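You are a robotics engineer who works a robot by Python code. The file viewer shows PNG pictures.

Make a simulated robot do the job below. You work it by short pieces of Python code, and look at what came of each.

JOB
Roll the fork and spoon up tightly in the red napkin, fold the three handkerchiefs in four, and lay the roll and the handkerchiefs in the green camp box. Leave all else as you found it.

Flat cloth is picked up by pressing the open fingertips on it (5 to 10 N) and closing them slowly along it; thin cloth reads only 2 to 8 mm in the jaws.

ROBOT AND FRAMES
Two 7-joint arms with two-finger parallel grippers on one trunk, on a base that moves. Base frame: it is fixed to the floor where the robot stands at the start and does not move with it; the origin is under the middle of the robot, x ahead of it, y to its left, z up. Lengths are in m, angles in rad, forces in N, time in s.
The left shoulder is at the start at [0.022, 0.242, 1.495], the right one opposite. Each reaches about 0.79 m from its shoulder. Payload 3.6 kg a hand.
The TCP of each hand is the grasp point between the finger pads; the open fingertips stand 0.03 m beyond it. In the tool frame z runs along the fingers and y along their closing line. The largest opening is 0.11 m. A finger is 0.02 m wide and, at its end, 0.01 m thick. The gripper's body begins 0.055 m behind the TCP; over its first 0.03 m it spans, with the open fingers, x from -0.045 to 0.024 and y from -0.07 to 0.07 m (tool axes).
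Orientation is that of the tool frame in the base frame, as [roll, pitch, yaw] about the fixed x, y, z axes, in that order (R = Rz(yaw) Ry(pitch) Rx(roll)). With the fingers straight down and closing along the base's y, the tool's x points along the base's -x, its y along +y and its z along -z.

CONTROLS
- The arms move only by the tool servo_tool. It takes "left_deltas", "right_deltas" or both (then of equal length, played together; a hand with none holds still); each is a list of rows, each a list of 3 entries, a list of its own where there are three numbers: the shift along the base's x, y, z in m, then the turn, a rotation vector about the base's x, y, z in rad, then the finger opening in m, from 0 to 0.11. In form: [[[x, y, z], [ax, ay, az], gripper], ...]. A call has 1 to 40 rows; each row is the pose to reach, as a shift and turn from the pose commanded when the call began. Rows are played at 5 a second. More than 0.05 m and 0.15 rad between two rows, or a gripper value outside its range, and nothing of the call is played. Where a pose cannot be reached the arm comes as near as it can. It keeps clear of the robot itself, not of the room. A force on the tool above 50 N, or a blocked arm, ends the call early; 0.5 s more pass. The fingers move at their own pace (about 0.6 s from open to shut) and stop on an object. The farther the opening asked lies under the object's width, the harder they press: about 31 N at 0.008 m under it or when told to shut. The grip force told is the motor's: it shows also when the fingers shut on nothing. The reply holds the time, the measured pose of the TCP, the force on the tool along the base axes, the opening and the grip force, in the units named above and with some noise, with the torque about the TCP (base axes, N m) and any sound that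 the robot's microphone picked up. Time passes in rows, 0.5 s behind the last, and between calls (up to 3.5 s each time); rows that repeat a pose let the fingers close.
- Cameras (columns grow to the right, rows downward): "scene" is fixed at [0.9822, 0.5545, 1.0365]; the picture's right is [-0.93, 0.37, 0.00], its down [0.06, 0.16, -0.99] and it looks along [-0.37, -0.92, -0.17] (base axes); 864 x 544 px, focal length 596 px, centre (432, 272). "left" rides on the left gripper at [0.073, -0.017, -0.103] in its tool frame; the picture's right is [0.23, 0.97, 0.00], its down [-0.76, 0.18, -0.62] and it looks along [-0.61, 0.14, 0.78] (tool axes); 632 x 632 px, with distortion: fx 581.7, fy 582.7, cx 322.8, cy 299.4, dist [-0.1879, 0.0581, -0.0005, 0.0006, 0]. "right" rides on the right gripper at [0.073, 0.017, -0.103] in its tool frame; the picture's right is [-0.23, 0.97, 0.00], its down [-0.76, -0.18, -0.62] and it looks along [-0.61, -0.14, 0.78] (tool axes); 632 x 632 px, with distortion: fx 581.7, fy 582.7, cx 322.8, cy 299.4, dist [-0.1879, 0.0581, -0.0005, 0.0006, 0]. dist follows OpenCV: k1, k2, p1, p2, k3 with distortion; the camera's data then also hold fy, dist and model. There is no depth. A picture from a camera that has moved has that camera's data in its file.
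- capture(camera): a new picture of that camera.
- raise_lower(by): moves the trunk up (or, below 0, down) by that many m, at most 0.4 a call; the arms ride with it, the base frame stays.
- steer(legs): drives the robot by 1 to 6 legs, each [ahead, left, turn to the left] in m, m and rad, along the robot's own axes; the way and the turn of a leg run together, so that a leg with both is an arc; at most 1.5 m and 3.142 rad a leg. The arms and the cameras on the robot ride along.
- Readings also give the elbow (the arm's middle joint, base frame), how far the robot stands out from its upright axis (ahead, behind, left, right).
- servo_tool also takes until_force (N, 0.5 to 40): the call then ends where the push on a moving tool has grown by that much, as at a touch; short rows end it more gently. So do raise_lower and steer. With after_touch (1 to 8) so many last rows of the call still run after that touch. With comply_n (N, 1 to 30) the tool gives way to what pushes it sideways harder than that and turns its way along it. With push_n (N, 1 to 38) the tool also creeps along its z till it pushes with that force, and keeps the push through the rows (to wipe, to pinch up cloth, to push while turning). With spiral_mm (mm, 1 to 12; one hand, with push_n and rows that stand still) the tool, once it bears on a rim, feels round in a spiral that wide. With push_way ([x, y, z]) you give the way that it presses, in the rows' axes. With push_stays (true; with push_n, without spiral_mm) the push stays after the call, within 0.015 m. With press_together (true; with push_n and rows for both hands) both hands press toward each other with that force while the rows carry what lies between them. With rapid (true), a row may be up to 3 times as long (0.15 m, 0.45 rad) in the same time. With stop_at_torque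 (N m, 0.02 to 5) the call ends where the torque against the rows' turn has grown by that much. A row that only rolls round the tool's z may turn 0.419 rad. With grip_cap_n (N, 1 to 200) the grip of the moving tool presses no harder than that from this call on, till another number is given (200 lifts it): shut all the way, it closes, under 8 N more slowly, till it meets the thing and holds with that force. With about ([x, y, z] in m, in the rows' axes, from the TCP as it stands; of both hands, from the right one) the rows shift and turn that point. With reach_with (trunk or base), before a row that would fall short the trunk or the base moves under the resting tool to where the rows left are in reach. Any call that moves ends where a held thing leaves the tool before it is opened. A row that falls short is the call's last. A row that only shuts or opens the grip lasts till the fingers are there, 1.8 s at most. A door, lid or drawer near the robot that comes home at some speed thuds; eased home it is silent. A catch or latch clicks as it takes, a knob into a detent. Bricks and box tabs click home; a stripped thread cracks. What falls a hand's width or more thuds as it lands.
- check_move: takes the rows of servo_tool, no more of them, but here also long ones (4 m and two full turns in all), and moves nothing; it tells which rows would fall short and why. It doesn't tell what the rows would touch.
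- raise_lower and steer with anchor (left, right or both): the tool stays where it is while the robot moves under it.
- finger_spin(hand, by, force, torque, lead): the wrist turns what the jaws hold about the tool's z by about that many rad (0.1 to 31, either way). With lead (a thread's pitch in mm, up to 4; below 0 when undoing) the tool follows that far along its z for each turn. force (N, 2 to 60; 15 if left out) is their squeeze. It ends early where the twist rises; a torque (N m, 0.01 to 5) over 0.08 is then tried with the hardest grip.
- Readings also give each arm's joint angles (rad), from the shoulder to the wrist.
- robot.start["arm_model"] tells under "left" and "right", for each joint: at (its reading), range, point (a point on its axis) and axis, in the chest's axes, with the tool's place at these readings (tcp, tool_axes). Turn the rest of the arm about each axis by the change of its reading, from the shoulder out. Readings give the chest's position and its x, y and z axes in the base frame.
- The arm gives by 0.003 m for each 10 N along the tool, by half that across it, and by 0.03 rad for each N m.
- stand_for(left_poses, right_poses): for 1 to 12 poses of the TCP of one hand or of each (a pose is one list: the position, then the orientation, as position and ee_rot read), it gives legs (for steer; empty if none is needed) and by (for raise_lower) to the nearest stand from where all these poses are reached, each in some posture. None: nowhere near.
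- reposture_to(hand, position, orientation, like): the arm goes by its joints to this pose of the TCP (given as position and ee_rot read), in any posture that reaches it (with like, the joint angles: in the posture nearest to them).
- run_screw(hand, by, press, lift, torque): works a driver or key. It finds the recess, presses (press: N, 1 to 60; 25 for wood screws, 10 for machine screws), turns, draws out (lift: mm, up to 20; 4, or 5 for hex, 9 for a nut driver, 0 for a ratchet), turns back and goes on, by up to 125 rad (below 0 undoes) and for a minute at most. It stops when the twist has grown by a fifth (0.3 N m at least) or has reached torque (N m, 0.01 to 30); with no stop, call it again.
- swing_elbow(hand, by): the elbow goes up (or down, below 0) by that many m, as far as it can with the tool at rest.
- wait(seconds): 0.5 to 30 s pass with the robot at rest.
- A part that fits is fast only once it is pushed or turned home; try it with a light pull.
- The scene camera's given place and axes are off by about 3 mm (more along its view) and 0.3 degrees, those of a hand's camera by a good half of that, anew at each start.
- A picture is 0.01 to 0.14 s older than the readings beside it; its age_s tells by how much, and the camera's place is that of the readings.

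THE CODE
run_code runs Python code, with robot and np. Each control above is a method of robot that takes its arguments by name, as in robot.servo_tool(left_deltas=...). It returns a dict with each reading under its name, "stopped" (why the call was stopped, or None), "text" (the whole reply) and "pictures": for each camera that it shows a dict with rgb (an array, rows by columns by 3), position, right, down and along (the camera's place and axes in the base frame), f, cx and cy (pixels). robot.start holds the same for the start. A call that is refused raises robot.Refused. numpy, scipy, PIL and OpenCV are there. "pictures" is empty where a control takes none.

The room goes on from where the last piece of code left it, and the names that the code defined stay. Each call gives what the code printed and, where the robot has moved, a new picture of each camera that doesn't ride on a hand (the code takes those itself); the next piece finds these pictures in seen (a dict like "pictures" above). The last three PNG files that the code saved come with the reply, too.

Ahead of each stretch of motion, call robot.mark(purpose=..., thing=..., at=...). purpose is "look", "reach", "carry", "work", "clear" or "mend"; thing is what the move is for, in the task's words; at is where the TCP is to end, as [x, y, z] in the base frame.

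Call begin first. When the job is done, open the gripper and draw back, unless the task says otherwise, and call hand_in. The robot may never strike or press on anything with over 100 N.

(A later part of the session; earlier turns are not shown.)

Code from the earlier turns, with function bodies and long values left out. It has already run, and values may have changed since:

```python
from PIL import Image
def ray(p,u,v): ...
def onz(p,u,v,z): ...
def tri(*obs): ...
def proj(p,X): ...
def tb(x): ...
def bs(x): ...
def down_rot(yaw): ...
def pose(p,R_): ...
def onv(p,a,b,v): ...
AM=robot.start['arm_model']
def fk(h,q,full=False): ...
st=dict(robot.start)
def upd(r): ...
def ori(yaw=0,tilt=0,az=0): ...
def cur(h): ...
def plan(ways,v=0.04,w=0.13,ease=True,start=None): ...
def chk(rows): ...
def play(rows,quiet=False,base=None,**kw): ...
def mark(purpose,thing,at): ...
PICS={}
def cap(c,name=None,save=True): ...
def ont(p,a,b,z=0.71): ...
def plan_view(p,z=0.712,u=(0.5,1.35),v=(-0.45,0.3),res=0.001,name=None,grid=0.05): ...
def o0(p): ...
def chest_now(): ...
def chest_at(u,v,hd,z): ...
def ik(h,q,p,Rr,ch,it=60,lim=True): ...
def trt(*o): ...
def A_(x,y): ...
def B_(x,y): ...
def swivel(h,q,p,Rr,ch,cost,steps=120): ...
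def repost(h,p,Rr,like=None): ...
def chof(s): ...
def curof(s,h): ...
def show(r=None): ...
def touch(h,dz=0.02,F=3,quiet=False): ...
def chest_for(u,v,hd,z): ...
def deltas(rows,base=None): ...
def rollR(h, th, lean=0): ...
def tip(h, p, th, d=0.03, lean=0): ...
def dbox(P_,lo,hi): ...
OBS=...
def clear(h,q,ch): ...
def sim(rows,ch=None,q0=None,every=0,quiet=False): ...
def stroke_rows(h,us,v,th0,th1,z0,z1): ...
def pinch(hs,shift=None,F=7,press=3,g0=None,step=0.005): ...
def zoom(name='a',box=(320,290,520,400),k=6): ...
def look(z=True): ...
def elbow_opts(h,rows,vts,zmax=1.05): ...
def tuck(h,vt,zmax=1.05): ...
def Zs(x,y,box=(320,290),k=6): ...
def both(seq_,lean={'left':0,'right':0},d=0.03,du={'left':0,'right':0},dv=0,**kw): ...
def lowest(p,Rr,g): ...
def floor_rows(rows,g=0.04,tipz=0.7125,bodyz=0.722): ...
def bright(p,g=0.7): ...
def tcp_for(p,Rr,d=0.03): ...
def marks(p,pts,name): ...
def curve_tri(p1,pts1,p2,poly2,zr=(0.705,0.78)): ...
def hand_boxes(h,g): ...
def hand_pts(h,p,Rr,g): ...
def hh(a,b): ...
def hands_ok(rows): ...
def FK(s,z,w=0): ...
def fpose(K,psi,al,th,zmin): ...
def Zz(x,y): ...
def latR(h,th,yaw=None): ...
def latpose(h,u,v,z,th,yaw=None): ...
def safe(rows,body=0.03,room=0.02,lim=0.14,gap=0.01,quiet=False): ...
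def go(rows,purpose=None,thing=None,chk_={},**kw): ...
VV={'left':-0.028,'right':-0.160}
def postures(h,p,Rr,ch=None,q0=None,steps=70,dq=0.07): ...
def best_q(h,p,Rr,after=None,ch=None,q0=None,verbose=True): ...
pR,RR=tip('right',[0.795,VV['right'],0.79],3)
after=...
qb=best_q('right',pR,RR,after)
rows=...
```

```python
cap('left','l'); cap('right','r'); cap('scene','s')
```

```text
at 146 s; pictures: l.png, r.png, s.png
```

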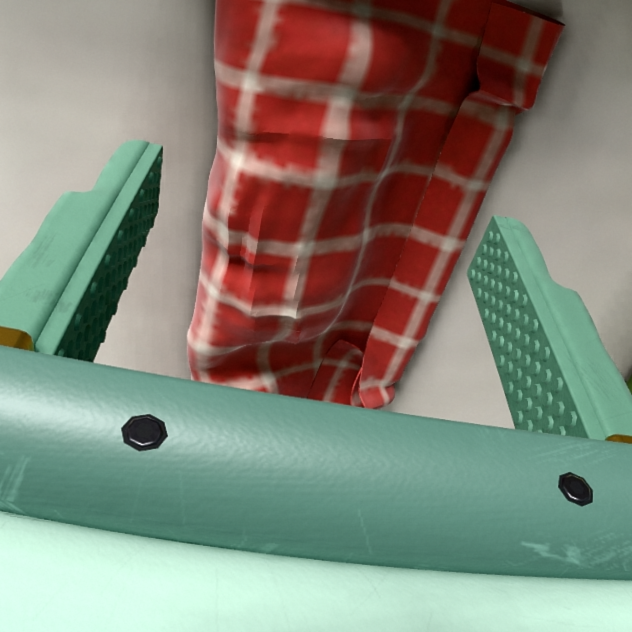

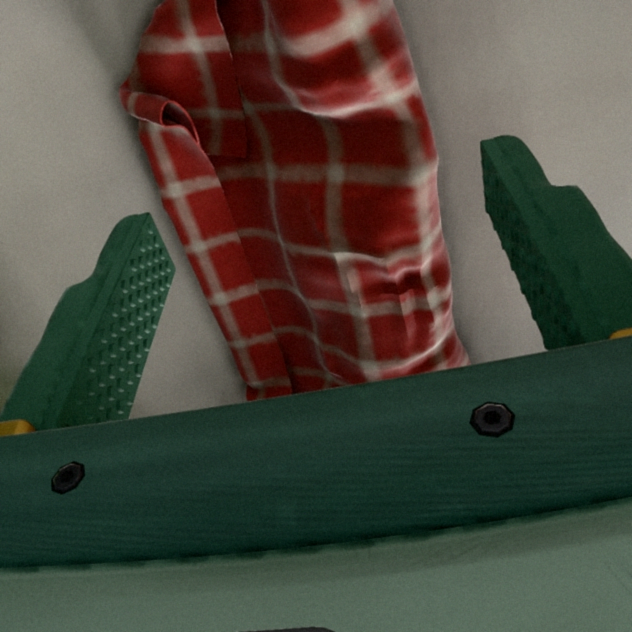

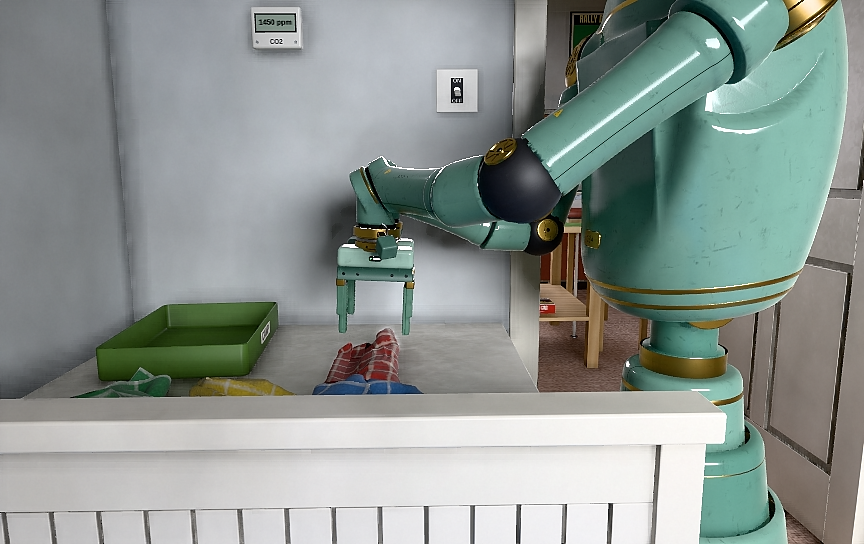

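```python
a=plan_view(PICS['l'],z=0.72,u=(0.70,0.93),v=(-0.27,0.08),res=0.0005,name='pl',grid=0.02)
b=plan_view(bright(PICS['r']),z=0.72,u=(0.70,0.93),v=(-0.27,0.08),res=0.0005,name='pr',grid=0.02)
zoom('sz',(290,300,450,400),6)
import inspect
```

```text
at 146 s; pictures: pl.png, pr.png, sz.png
```

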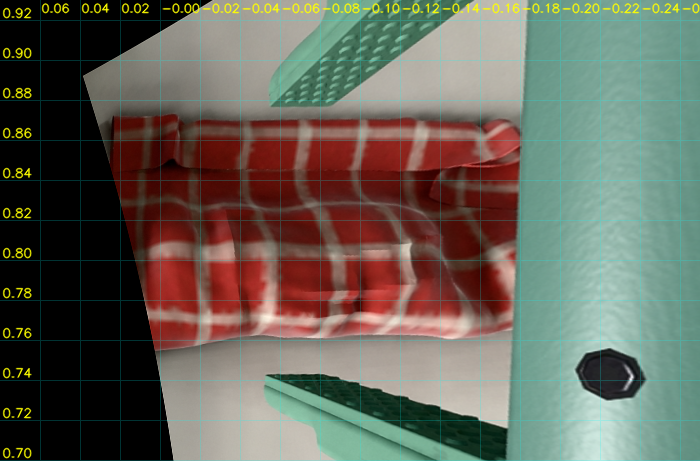

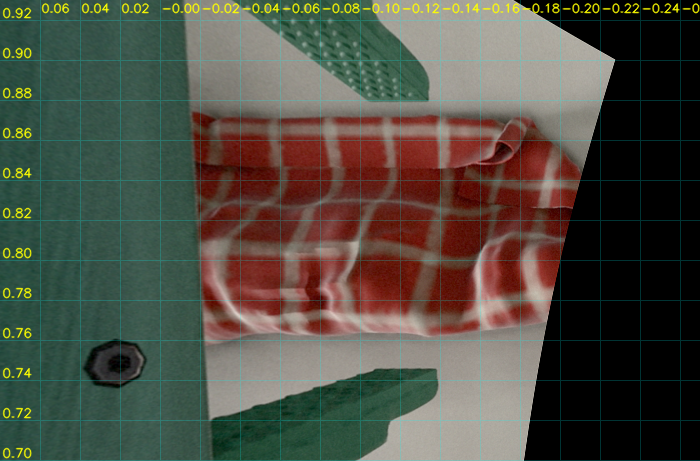

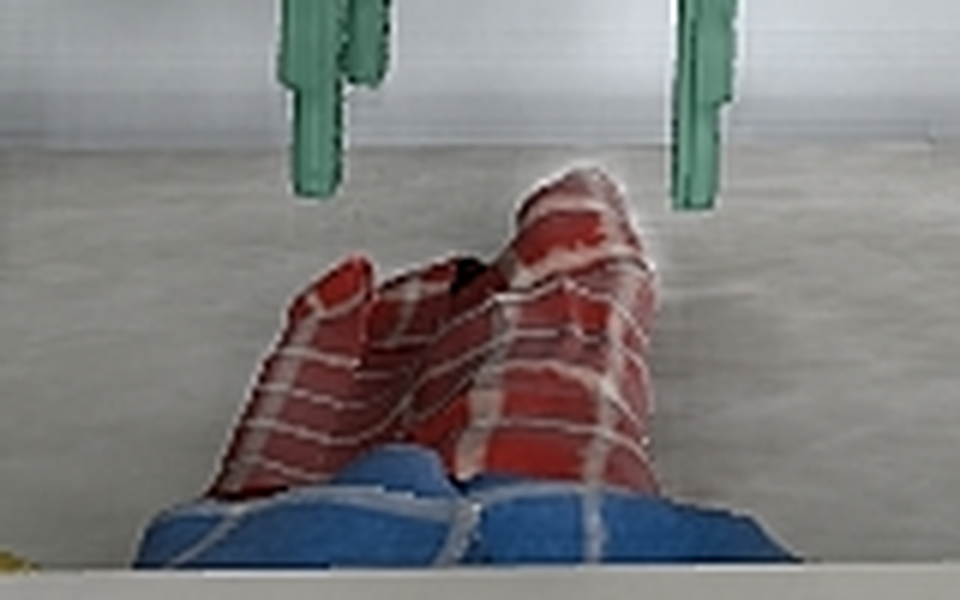

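```python
def seqb(seq_,**kw):
    return plan({h:[(*tip(h,[s_[0],VV[h]+s_[1],s_[2]],s_[3]),*s_[4:]) for s_ in seq_] for h in VV},**kw)
for uf,dv,th in [(0.90,-0.08,30),(0.93,-0.09,35),(0.94,-0.10,40),(0.93,-0.09,45)]:
    rows=seqb([(0.787,0,0.7125,0,0.06),(0.787,0,0.79,0,0.0),(uf-0.11,dv,0.79,10,0.0),(uf-0.07,dv,0.75,th*0.6,0.0),(uf,dv,0.725,th,0.0)])
    print(uf,dv,th,safe(rows))
```

```text
left q [ 1.04 -0.4  -1.5   0.28  0.76 -0.94 -0.22] err 0.1036 elbow [0.595 0.082 1.051] room 0.152 body 0.039 limit 0.00
right q [ 0.41  0.23 -0.3   1.4   0.49 -1.32 -0.86] err 0.0001 elbow [ 0.512 -0.319  0.931] room 0.013 body 0.049 limit 0.24
NOT SAFE left (np.float64(0.1036), np.float64(0.152), np.float64(0.039), np.float64(0.0))
NOT SAFE right (np.float64(0.0001), np.float64(0.013), np.float64(0.049), np.float64(0.24))
hands gap 0.038 (row 0), lowest body z 0.762, room 0.074
0.9 -0.08 30 False
left q [ 1.05 -0.37 -1.63  0.23  0.73 -0.86 -0.14] err 0.1623 elbow [0.597 0.09  1.048] room 0.141 body 0.041 limit 0.00
right q [ 0.46  0.24 -0.31  1.29  0.43 -1.14 -0.92] err 0.0001 elbow [ 0.525 -0.321  0.937] room 0.009 body 0.049 limit 0.24
NOT SAFE left (np.float64(0.1623), np.float64(0.141), np.float64(0.041), np.float64(0.0))
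NOT SAFE right (np.float64(0.0001), np.float64(0.009), np.float64(0.049), np.float64(0.24))
hands gap 0.038 (row 0), lowest body z 0.753, room 0.064
0.93 -0.09 35 False
left q [ 1.04 -0.4  -1.77  0.18  0.69 -0.77 -0.04] err 0.1234 elbow [0.591 0.083 1.045] room 0.132 body 0.038 limit 0.00
right q [ 0.44  0.25 -0.3   1.27  0.36 -0.99 -0.95] err 0.0001 elbow [ 0.52  -0.326  0.936] room 0.004 body 0.049 limit 0.24
NOT SAFE left (np.float64(0.1234), np.float64(0.132), np.float64(0.038), np.float64(0.0))
NOT SAFE right (np.float64(0.0001), np.float64(0.004), np.float64(0.049), np.float64(0.24))
hands gap 0.038 (row 0), lowest body z 0.743, room 0.054
0.94 -0.1 40 False
left q [ 1.   -0.4  -1.74  0.18  0.45 -0.75  0.1 ] err 0.1481 elbow [0.583 0.082 1.036] room 0.111 body 0.034 limit 0.00
right q [ 0.37  0.25 -0.33  1.34  0.24 -0.89 -0.89] err 0.0002 elbow [ 0.5   -0.328  0.928] room -0.000 body 0.049 limit 0.24
NOT SAFE left (np.float64(0.1481), np.float64(0.111), np.float64(0.034), np.float64(0.0))
NOT SAFE right (np.float64(0.0002), np.float64(-0.0), np.float64(0.049), np.float64(0.24))
hands gap 0.038 (row 0), lowest body z 0.733, room 0.064
0.93 -0.09 45 False
at 146 s; pictures: none, as the robot has not moved
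```

```python
def seqb(seq_,lean,**kw):
    return plan({h:[(*tip(h,[s_[0],VV[h]+s_[1],s_[2]],s_[3],0.03,lean[h]),*s_[4:]) for s_ in seq_] for h in VV},**kw)
for ll,lr in [(20,0),(25,-10),(30,-10)]:
  for uf,dv,th in [(0.92,-0.08,35),(0.91,-0.07,35),(0.92,-0.07,42)]:
    rows=seqb([(0.787,0,0.76,0,0.06),(0.787,0,0.716,0,0.06),(0.787,0,0.79,8,0.0),(uf-0.11,dv*0.8,0.785,th*0.5,0.0),(uf-0.07,dv,0.75,th*0.8,0.0),(uf,dv,0.725,th,0.0)],{'left':ll,'right':lr})
    sim(rows,quiet=True);print(ll,lr,uf,dv,th,{h:[float(x) for x in v] for h,v in sim.info.items()});hands_ok(rows)
```

```text
20 0 0.92 -0.08 35 {'left': [0.0001, 0.119, 0.06, 0.14], 'right': [0.0001, 0.002, 0.052, 0.26]}
hands gap 0.050 (row 0), lowest body z 0.741, room 0.074
20 0 0.91 -0.07 35 {'left': [0.0001, 0.119, 0.074, 0.24], 'right': [0.0001, 0.004, 0.052, 0.26]}
hands gap 0.050 (row 0), lowest body z 0.741, room 0.084
20 0 0.92 -0.07 42 {'left': [0.0001, 0.117, 0.071, 0.23], 'right': [0.0001, -0.005, 0.052, 0.26]}
hands gap 0.050 (row 0), lowest body z 0.729, room 0.084
25 -10 0.92 -0.08 35 {'left': [0.0001, 0.112, 0.066, 0.17], 'right': [0.0002, -0.002, 0.05, 0.25]}
hands gap 0.045 (row 0), lowest body z 0.737, room 0.096
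25 -10 0.91 -0.07 35 {'left': [0.0001, 0.112, 0.078, 0.27], 'right': [0.0002, 0.002, 0.05, 0.25]}
hands gap 0.045 (row 0), lowest body z 0.737, room 0.098
25 -10 0.92 -0.07 42 {'left': [0.0001, 0.109, 0.075, 0.26], 'right': [0.0002, -0.008, 0.05, 0.25]}
hands gap 0.045 (row 0), lowest body z 0.725, room 0.098
30 -10 0.92 -0.08 35 {'left': [0.0002, 0.104, 0.067, 0.18], 'right': [0.0002, -0.002, 0.05, 0.25]}
hands gap 0.045 (row 0), lowest body z 0.733, room 0.086
30 -10 0.91 -0.07 35 {'left': [0.0002, 0.104, 0.08, 0.28], 'right': [0.0002, 0.002, 0.05, 0.25]}
hands gap 0.045 (row 0), lowest body z 0.733, room 0.086
30 -10 0.92 -0.07 42 {'left': [0.0001, 0.103, 0.079, 0.28], 'right': [0.0002, -0.008, 0.05, 0.25]}
hands gap 0.045 (row 0), lowest body z 0.721, room 0.086
at 146 s; pictures: none, as the robot has not moved
```

```python
print(OBS)
for lr in [-20,-10,0,10]:
  for uf,dv,th in [(0.915,-0.07,20),(0.915,-0.07,30),(0.915,-0.05,30)]:
    rows=seqb([(0.787,0,0.76,0,0.06),(0.787,0,0.716,0,0.06),(0.787,0,0.79,0,0.0),(uf-0.10,dv*0.8,0.785,th*0.3,0.0),(uf-0.06,dv,0.75,th*0.6,0.0),(uf,dv,0.725,th,0.0)],{'left':25,'right':lr})
    sim(rows,quiet=True);print(lr,uf,dv,th,{h:[float(x) for x in v] for h,v in sim.info.items()})
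```

```text
[([0.46, -0.6, 0], [0.53, -0.4, 2]), ([0.5, -0.6, 0], [1.5, -0.416, 2]), ([0.41, 0.228, 0], [1.4, 0.295, 0.793]), ([0.54, -0.41, 0.6], [1.31, 0.23, 0.709]), ([1.34, -1, 0], [1.5, 1, 2]), ([0.6, -0.43, 1.15], [0.69, -0.4, 1.25])]
-20 0.915 -0.07 20 {'left': [0.01, 0.112, 0.049, 0.0], 'right': [0.0001, 0.055, 0.042, 0.19]}
-20 0.915 -0.07 30 {'left': [0.0001, 0.112, 0.07, 0.2], 'right': [0.0001, 0.034, 0.042, 0.19]}
-20 0.915 -0.05 30 {'left': [0.0001, 0.112, 0.082, 0.28], 'right': [0.0001, 0.047, 0.042, 0.19]}
-10 0.915 -0.07 20 {'left': [0.01, 0.112, 0.049, 0.0], 'right': [0.0, 0.039, 0.045, 0.21]}
-10 0.915 -0.07 30 {'left': [0.0001, 0.112, 0.07, 0.2], 'right': [0.0001, 0.02, 0.045, 0.21]}
-10 0.915 -0.05 30 {'left': [0.0001, 0.112, 0.082, 0.28], 'right': [0.0001, 0.031, 0.045, 0.21]}
0 0.915 -0.07 20 {'left': [0.01, 0.112, 0.049, 0.0], 'right': [0.0001, 0.033, 0.048, 0.23]}
0 0.915 -0.07 30 {'left': [0.0001, 0.112, 0.07, 0.2], 'right': [0.0002, 0.019, 0.048, 0.23]}
0 0.915 -0.05 30 {'left': [0.0001, 0.112, 0.082, 0.28], 'right': [0.0002, 0.026, 0.048, 0.23]}
10 0.915 -0.07 20 {'left': [0.01, 0.112, 0.049, 0.0], 'right': [0.0001, 0.038, 0.052, 0.25]}
10 0.915 -0.07 30 {'left': [0.0001, 0.112, 0.07, 0.2], 'right': [0.0002, 0.029, 0.052, 0.25]}
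10 0.915 -0.05 30 {'left': [0.0001, 0.112, 0.082, 0.28], 'right': [0.0002, 0.035, 0.052, 0.25]}
at 146 s; pictures: none, as the robot has not moved
```

```python
LEAN={'left':24,'right':-18}
rows=seqb([(0.785,0,0.765,0,0.066),(0.785,0,0.7172,0,0.066,4)],LEAN)
print([lowest(*rows[h][-1]) for h in rows])
r=go(rows,'reach','red napkin with fork and spoon')
if r and not r['stopped']: look()
```

```text
[(np.float64(0.7131), np.float64(0.7851)), (np.float64(0.7141), np.float64(0.7841))]
left q [ 0.79  0.13 -1.05  1.13  1.35 -1.37 -0.51] err 0.0000 elbow [0.569 0.244 0.979] room 0.113 body 0.116 limit 0.47
right q [ 0.48 -0.08 -0.4   1.28  0.57 -2.22 -0.35] err 0.0000 elbow [ 0.526 -0.22   0.935] room 0.090 body 0.049 limit 0.24
hands gap 0.040 (row 0), lowest body z 0.784, room 0.101
  >> left joints allow a turn about the tool's z of: [2.443, -3.665]
  >> right joints allow a turn about the tool's z of: [0.698, -3.142]
l [ 0.7847 -0.0152  0.7446] z [ 0.   -0.41 -0.91] x [ 0.    0.91 -0.41] w 0.0656 g 0.0 F [0.1 0.  0.4] elb [0.568 0.245 0.979] q [ 0.78  0.13 -1.05  1.14  1.35 -1.37 -0.51]
r [ 0.7852 -0.1514  0.7461] z [-0.   -0.31 -0.95] x [-0.01 -0.95  0.31] w 0.0665 g 0.1 F [0.2 0.1 0.1] elb [ 0.524 -0.218  0.935] q [ 0.47 -0.09 -0.39  1.28  0.56 -2.22 -0.36]
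t 148.2 base [ 0.314 -0.027] 3.3 chest [ 0.361 -0.025  1.219] cx [ 0.991  0.059 -0.121]
at 148 s; pictures: scene, l.png, r.png, a.png
```

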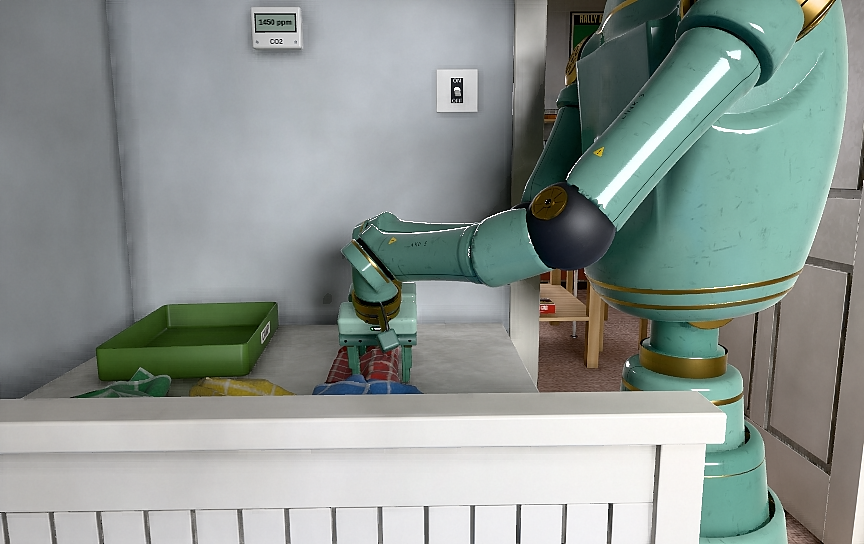

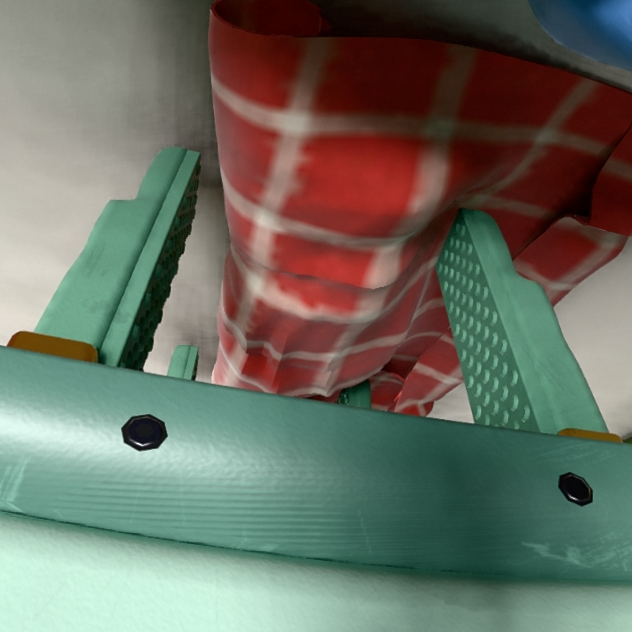

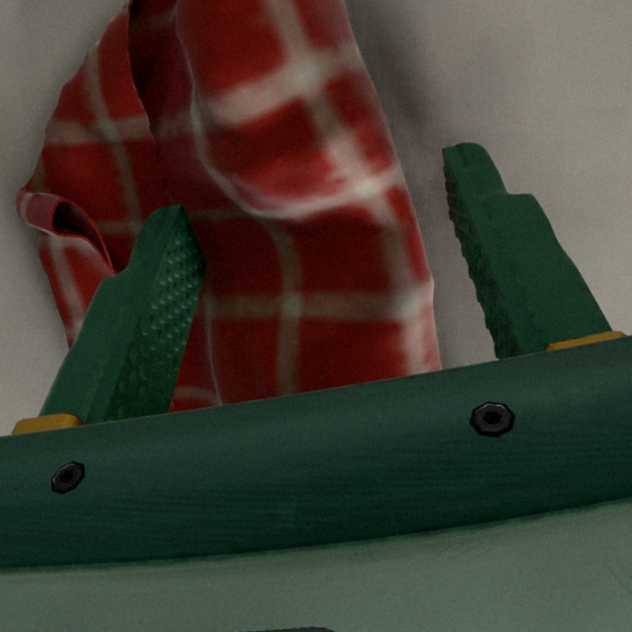

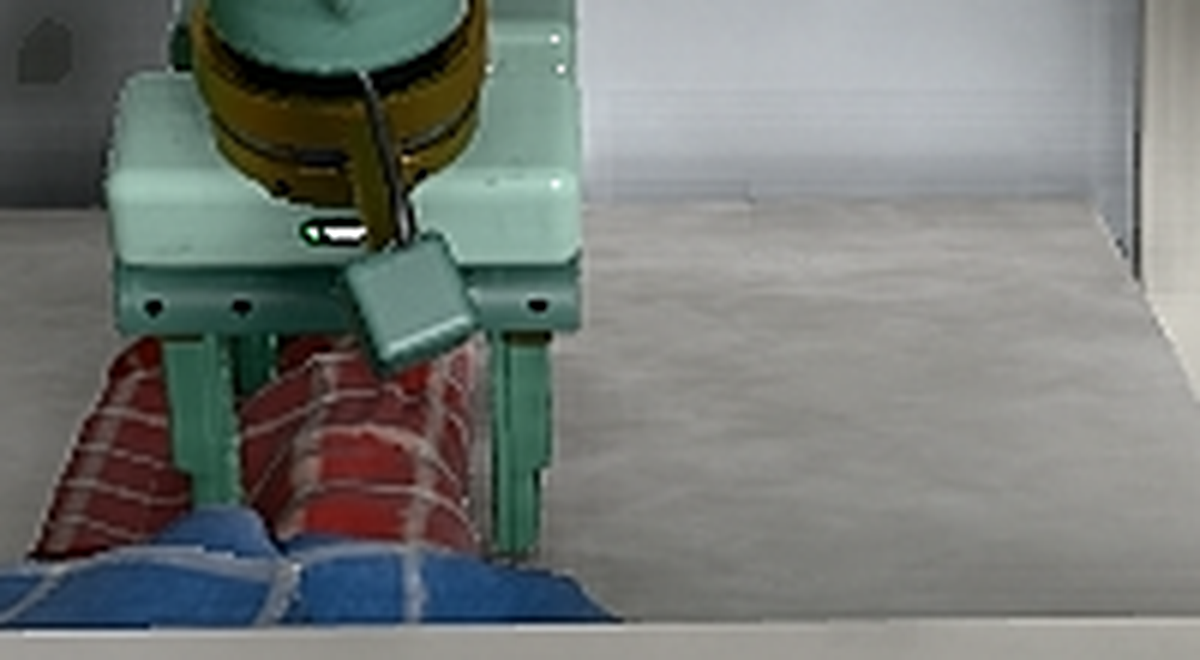

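```python
rows={h:[(cur(h)[0]+[0,0,-0.001 if h=='right' else -0.0003],cur(h)[1],g) for g in (0.056,0.047,0.038,0.028,0.0,0.0)] for h in VV}
mark('work','red napkin roll',cur('right')[0])
r=play(rows,grip_cap_n=16)
look()
```

```text
>> left joints allow a turn about the tool's z of: [2.443, -3.665]
  >> right joints allow a turn about the tool's z of: [0.698, -3.142]
l [ 0.7855 -0.0151  0.7461] z [-0.   -0.41 -0.91] x [ 0.01  0.91 -0.41] w 0.0122 g 11.7 F [-0.9 -0.1  4.6] elb [0.569 0.245 0.98 ] q [ 0.79  0.13 -1.05  1.14  1.35 -1.38 -0.51]
r [ 0.7856 -0.151   0.7453] z [ 0.   -0.31 -0.95] x [-0.01 -0.95  0.31] w 0.0138 g 15.2 F [ 0.9 -0.2  1.6] elb [ 0.525 -0.218  0.935] q [ 0.48 -0.09 -0.39  1.28  0.55 -2.21 -0.36]
t 151.8 base [ 0.314 -0.027] 3.3 chest [ 0.36  -0.025  1.219] cx [ 0.991  0.059 -0.12 ]
at 152 s; pictures: scene, l.png, r.png, a.png
```

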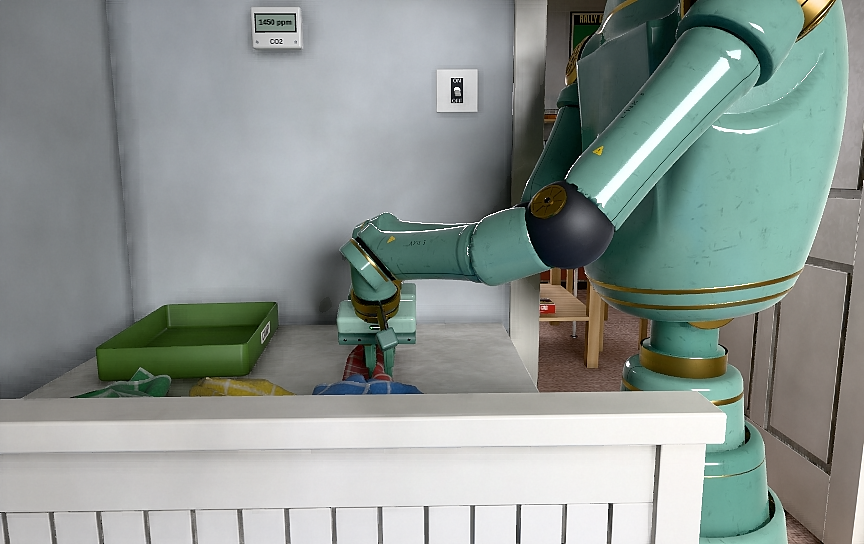

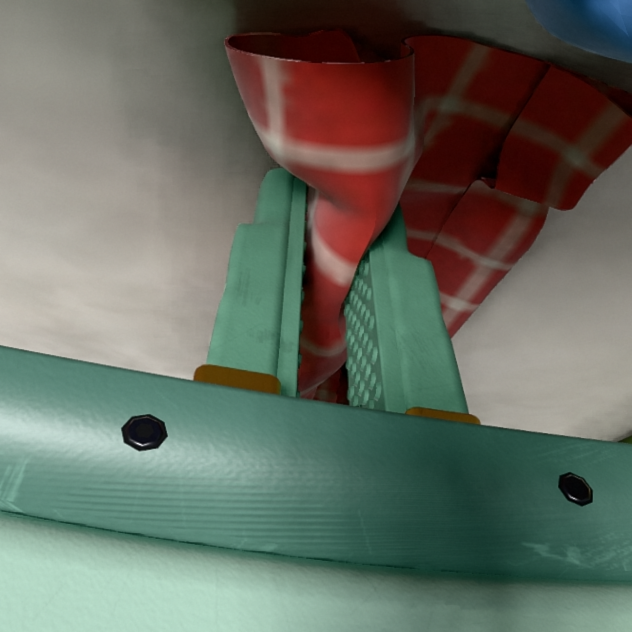

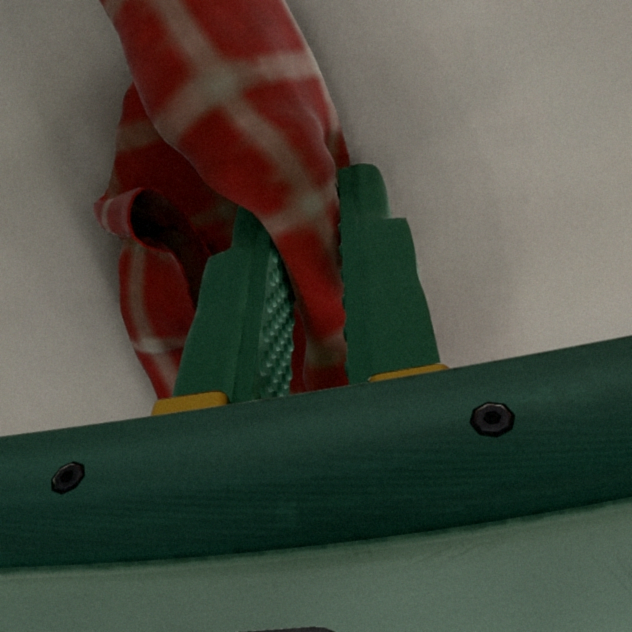

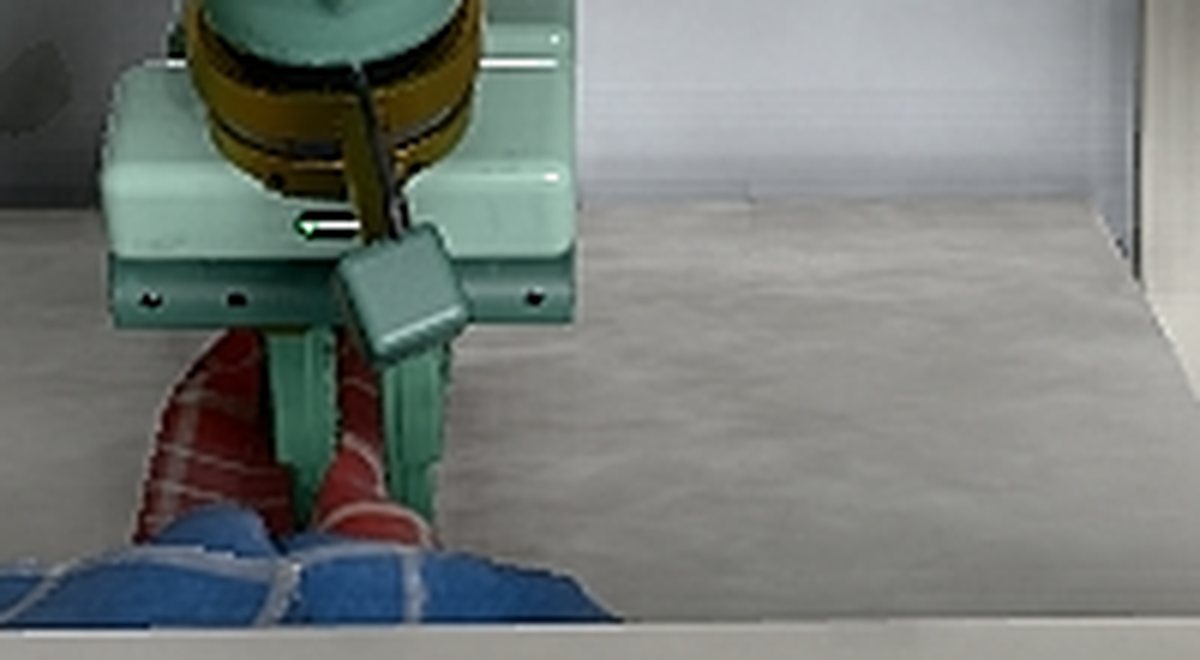

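```python
rows=seqb([(0.785,-0.01,0.76,0,0.0,3),(0.785,-0.04,0.80,0,0.0,3)],LEAN)
r=go(rows,'work','red napkin roll')
look(False); zoom('a',(300,270,460,400),6)
```

```text
left q [ 0.88  0.1  -1.07  1.31  1.43 -1.58 -0.22] err 0.0000 elbow [0.591 0.237 1.   ] room 0.118 body 0.119 limit 0.50
right q [ 0.44 -0.18 -0.16  1.59  0.63 -2.62 -0.39] err 0.0000 elbow [ 0.513 -0.199  0.935] room 0.090 body 0.047 limit 0.23
hands gap 0.041 (row 3), lowest body z 0.800, room 0.108
  >> left joints allow a turn about the tool's z of: [2.793, -3.316]
  >> right joints allow a turn about the tool's z of: [0.0, -3.316]
l [ 0.7852 -0.0566  0.8258] z [-0.   -0.41 -0.91] x [-0.    0.91 -0.41] w 0.0099 g 15.3 F [-0.3 -0.2 -0.2] elb [0.592 0.236 1.   ] q [ 0.88  0.1  -1.07  1.31  1.42 -1.58 -0.22]
r [ 0.7843 -0.1915  0.8281] z [ 0.   -0.31 -0.95] x [ 0.01 -0.95  0.31] w 0.0071 g 13.9 F [ 0.1  0.  -0.3] elb [ 0.513 -0.201  0.934] q [ 0.44 -0.17 -0.18  1.6   0.65 -2.64 -0.38]
t 154.4 base [ 0.314 -0.027] 3.3 chest [ 0.361 -0.025  1.219] cx [ 0.991  0.059 -0.121]
at 154 s; pictures: scene, l.png, r.png, a.png
```

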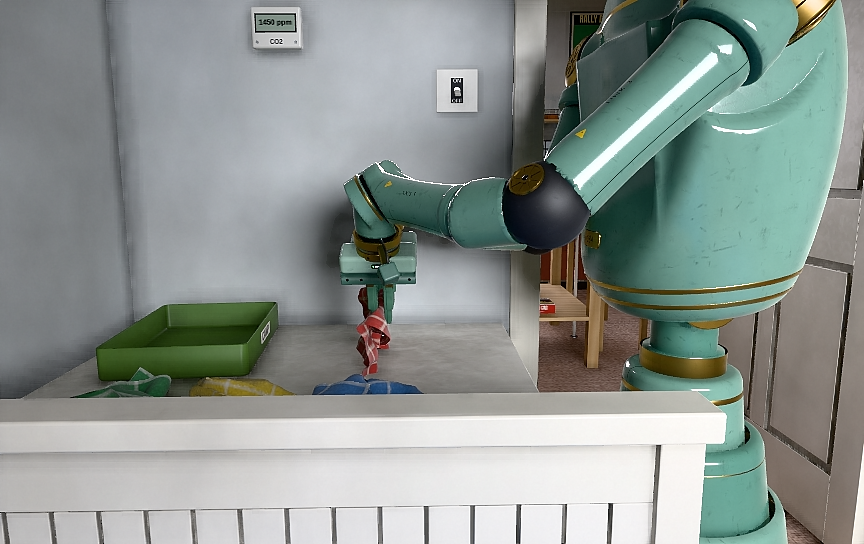

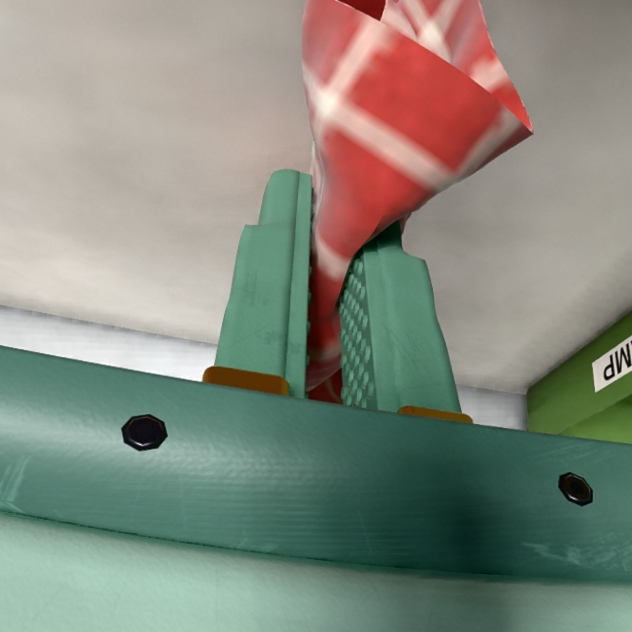

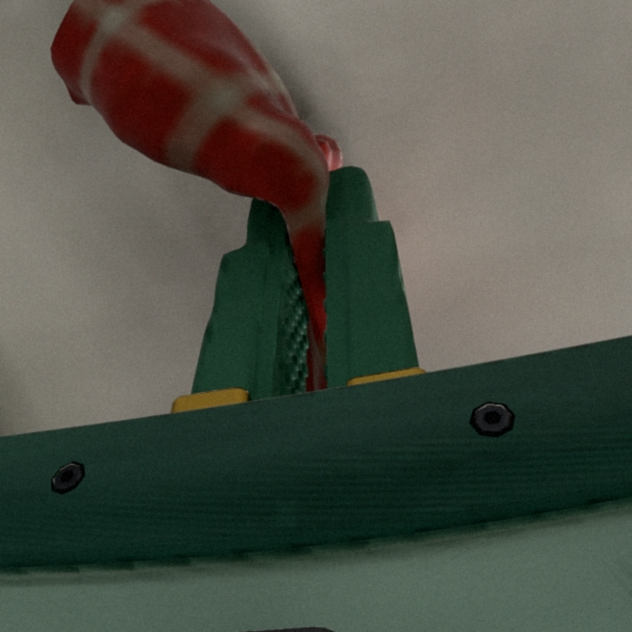

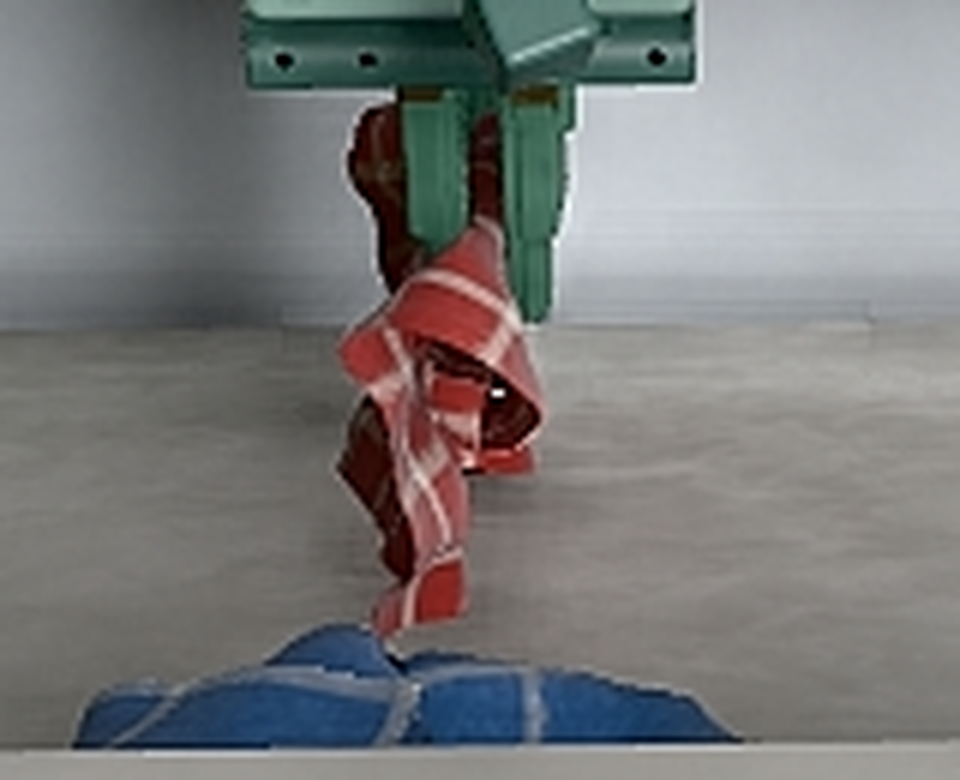

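```python
for thf in (32,36,40):
    rows=seqb([(0.797,-0.052,0.766,0,0.0,3),(0.83,-0.062,0.742,8,0.0,3),(0.87,-0.066,0.730,22,0.0,3),(0.92,-0.066,0.728,thf,0.0,4)],LEAN)
    print(thf,safe(rows),[lowest(*rows[h][-1][:2],0.012) for h in rows])
```

```text
left q [ 0.94 -0.18 -1.15  0.57  0.88 -0.62 -0.85] err 0.0001 elbow [0.598 0.148 1.018] room 0.137 body 0.074 limit 0.22
right q [ 0.6   0.19 -0.63  1.19  0.26 -1.47 -0.38] err 0.0000 elbow [ 0.56  -0.297  0.952] room 0.035 body 0.056 limit 0.28
hands gap 0.041 (row 0), lowest body z 0.746, room 0.130
32 True [(np.float64(0.7161), np.float64(0.7474)), (np.float64(0.7169), np.float64(0.7466))]
left q [ 0.9  -0.15 -1.18  0.64  0.73 -0.57 -0.75] err 0.0000 elbow [0.593 0.157 1.009] room 0.137 body 0.076 limit 0.25
right q [ 0.57  0.21 -0.66  1.23  0.18 -1.42 -0.33] err 0.0000 elbow [ 0.552 -0.303  0.948] room 0.031 body 0.056 limit 0.28
hands gap 0.041 (row 0), lowest body z 0.739, room 0.130
36 True [(np.float64(0.7153), np.float64(0.7406)), (np.float64(0.7161), np.float64(0.7398))]
left q [ 0.87 -0.13 -1.18  0.69  0.57 -0.52 -0.66] err 0.0000 elbow [0.586 0.163 1.001] room 0.128 body 0.077 limit 0.27
right q [ 0.54  0.23 -0.68  1.25  0.1  -1.36 -0.27] err 0.0000 elbow [ 0.544 -0.308  0.945] room 0.025 body 0.056 limit 0.28
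hands gap 0.041 (row 0), lowest body z 0.732, room 0.130
40 True [(np.float64(0.7146), np.float64(0.7337)), (np.float64(0.7153), np.float64(0.733))]
at 154 s; pictures: none, as the robot has not moved
```

```python
rows=seqb([(0.797,-0.052,0.766,0,0.0,3),(0.83,-0.062,0.742,8,0.0,3),(0.87,-0.066,0.731,22,0.0,3),(0.922,-0.066,0.729,38,0.0,4)],LEAN)
r=go(rows,'work','red napkin roll')
look(False); zoom('a',(240,290,420,400),6)
```

```text
left q [ 0.9  -0.15 -1.18  0.65  0.67 -0.54 -0.72] err 0.0000 elbow [0.591 0.159 1.006] room 0.133 body 0.076 limit 0.25
right q [ 0.56  0.22 -0.67  1.23  0.15 -1.39 -0.31] err 0.0000 elbow [ 0.55  -0.305  0.947] room 0.029 body 0.056 limit 0.28
hands gap 0.041 (row 0), lowest body z 0.737, room 0.130
  >> left joints allow a turn about the tool's z of: [2.967, -1.745]
  >> right joints allow a turn about the tool's z of: [2.094, -3.665]
l [ 0.9049 -0.0814  0.7507] z [ 0.57 -0.41 -0.72] x [ 0.25  0.91 -0.32] w 0.0097 g 15.2 F [0.5 0.5 0.2] elb [0.59  0.161 1.005] q [ 0.89 -0.14 -1.18  0.67  0.65 -0.54 -0.7 ]
r [ 0.9044 -0.2166  0.7517] z [ 0.59 -0.31 -0.75] x [-0.19 -0.95  0.24] w 0.0071 g 13.7 F [ 0.3  0.3 -0.9] elb [ 0.547 -0.304  0.946] q [ 0.55  0.21 -0.65  1.24  0.13 -1.38 -0.32]
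t 157.6 base [ 0.314 -0.027] 3.3 chest [ 0.361 -0.025  1.219] cx [ 0.991  0.059 -0.121]
at 158 s; pictures: scene, l.png, r.png, a.png
```

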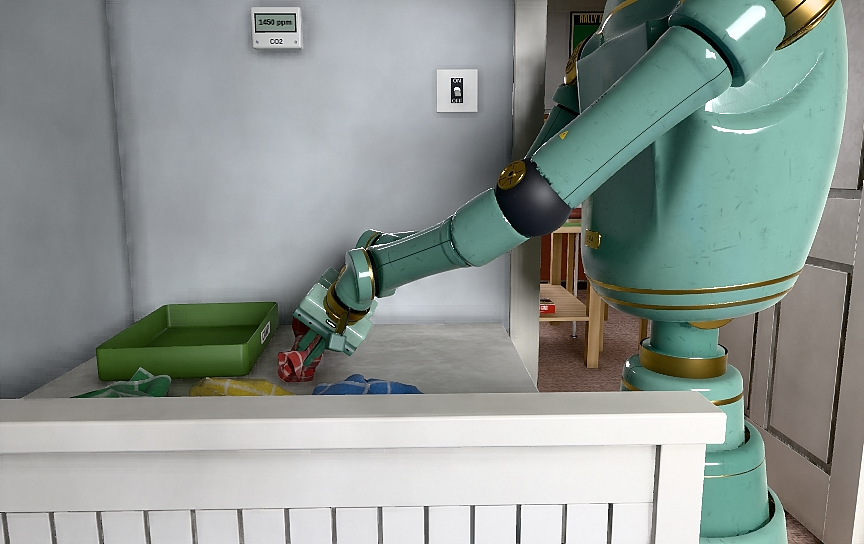

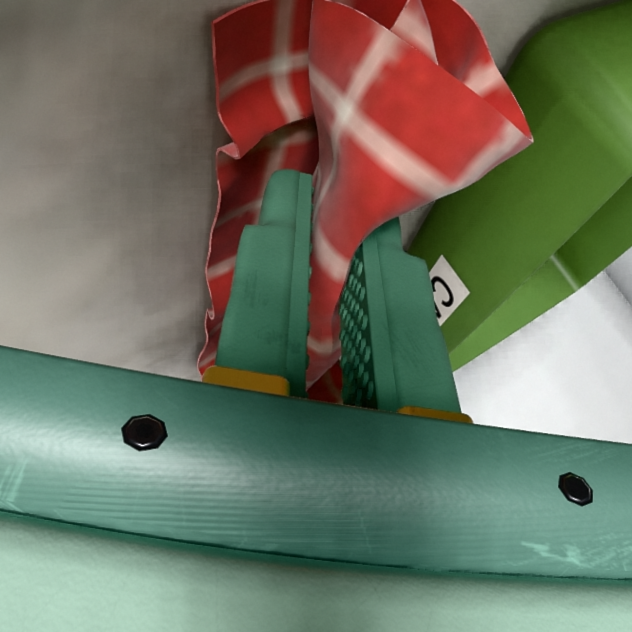

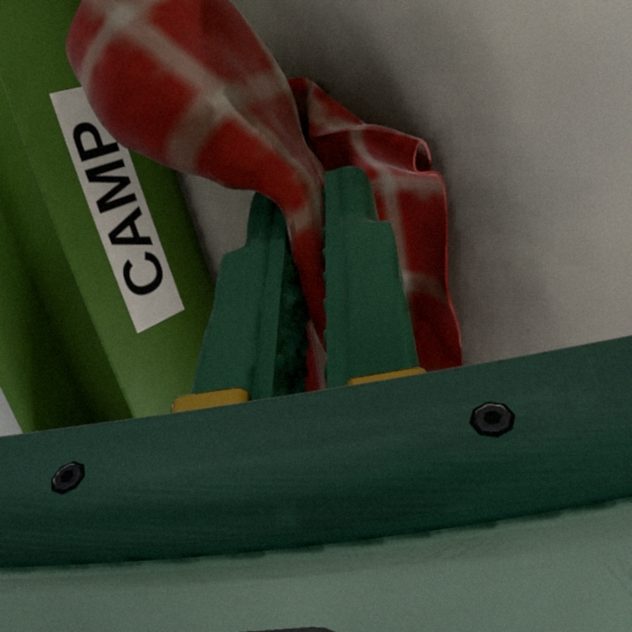

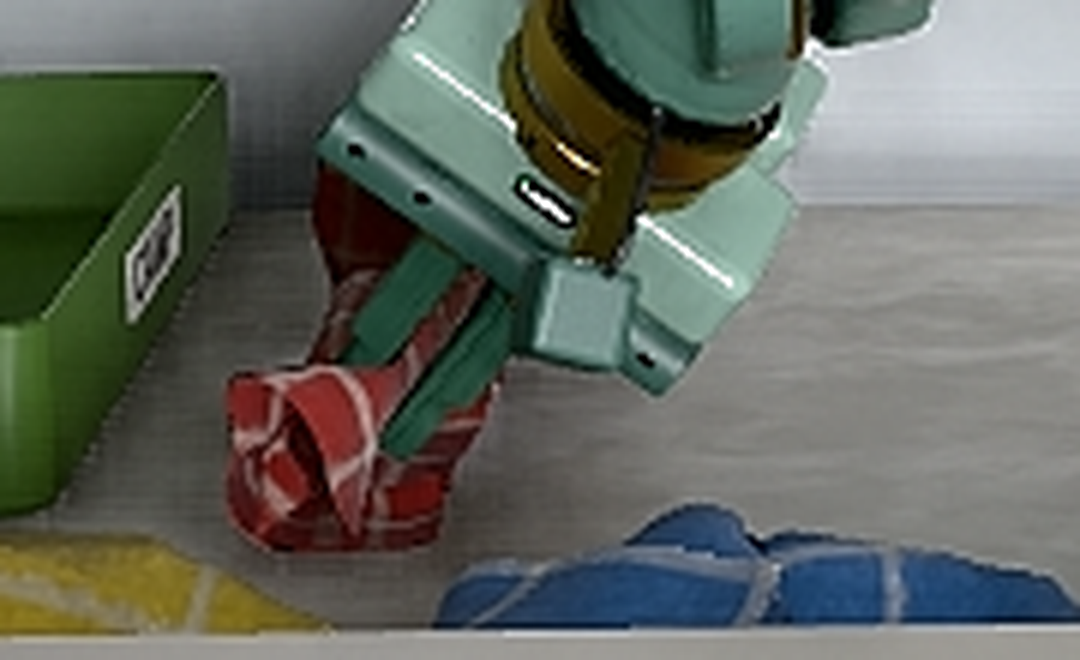

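```python
print(list(PICS.keys()))
ims=[]
for k in ['r2','r3','l2','l4']:
    p=PICS[k];print(k,tb(p['position']).round(3),tb(p['along']).round(2))
    ims.append(plan_view(bright(p) if k[0]=='r' else p,z=0.718,u=(0.62,1.30),v=(-0.10,0.28),res=0.0008,grid=0.05))
Image.fromarray(np.hstack(ims[:2])).save('o1.png');Image.fromarray(np.hstack(ims[2:])).save('o2.png')
```

```text
['l1', 'r1', 'l2', 'r2', 'r3', 'r4', 'l4', 's5', 'r5', 'l6', 'r6', 'l', 'r', 'sz', 'r0', 'l0', 's']
r2 [ 0.636 -0.065  1.153] [ 0.62  0.07 -0.78]
r3 [ 0.87  -0.263  1.242] [ 0.14  0.61 -0.78]
l2 [0.548 0.177 1.173] [ 0.52  0.34 -0.78]
l4 [0.598 0.114 1.016] [ 0.83  0.14 -0.54]
at 158 s; pictures: o1.png, o2.png
```

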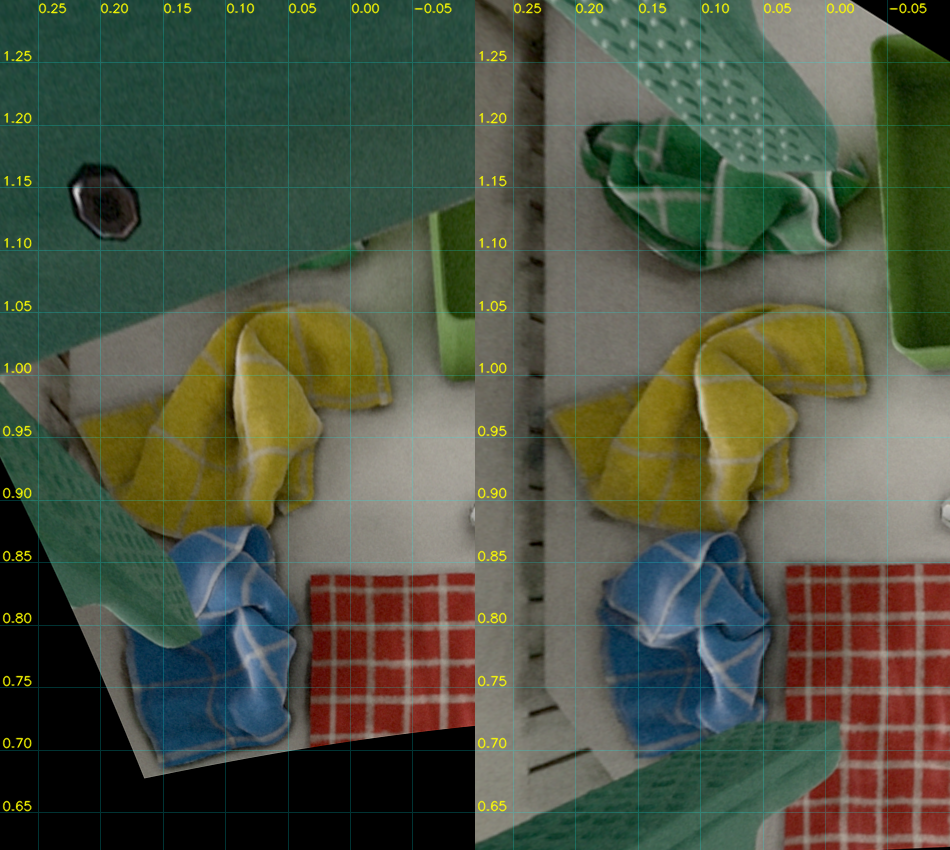

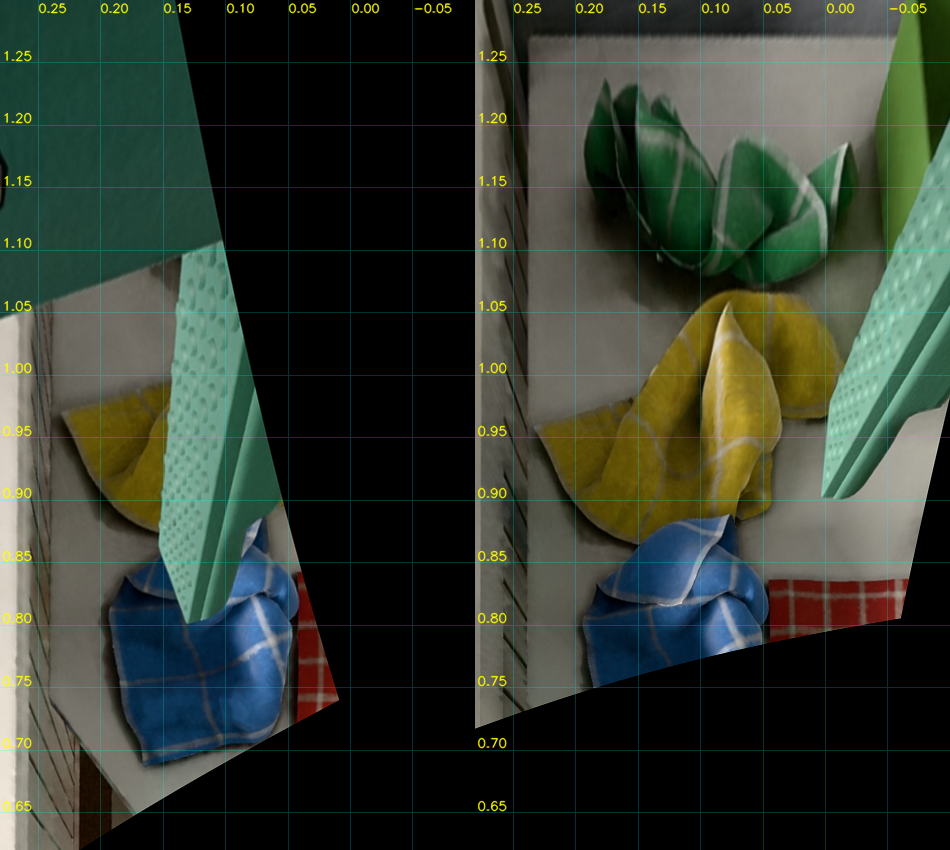

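```python
ims=[]
for k in ['r3','r2','l2']:
    p=PICS[k]
    ims.append(plan_view(bright(p,0.6),z=0.722,u=(0.66,0.90),v=(0.02,0.22),res=0.0004,grid=0))
Image.fromarray(np.hstack(ims)).save('o1.png')
for k in ['l1','r1','r4','r5','l6','r6','r0','l0']:
    p=PICS[k];print(k,tb(p['position']).round(3),tb(p['along']).round(2),proj(p,bs([0.78,0.12,0.72])[None]).round())
```

```text
l1 [0.229 0.207 1.173] [ 0.52  0.35 -0.78] [[-14. 334.]]
r1 [ 0.32  -0.034  1.153] [ 0.62  0.08 -0.78] [[408. 391.]]
r4 [ 0.87  -0.263  0.957] [ 0.14  0.61 -0.78] [[559. 474.]]
r5 [ 0.785 -0.031  0.92 ] [-0.03 -0.62 -0.79] [[  -852. -20797.]]
l6 [0.8   0.043 0.842] [ 0.14 -0.61 -0.78] [[  161. -7395.]]
r6 [ 0.803 -0.242  0.842] [ 0.14  0.61 -0.78] [[500. 634.]]
r0 [ 0.526 -0.158  0.81 ] [ 0.85 -0.15 -0.5 ] [[1047.  282.]]
l0 [0.653 0.007 0.862] [-0.26 -0.14 -0.96] [[ -778. -1794.]]
at 158 s; pictures: o1.png
```

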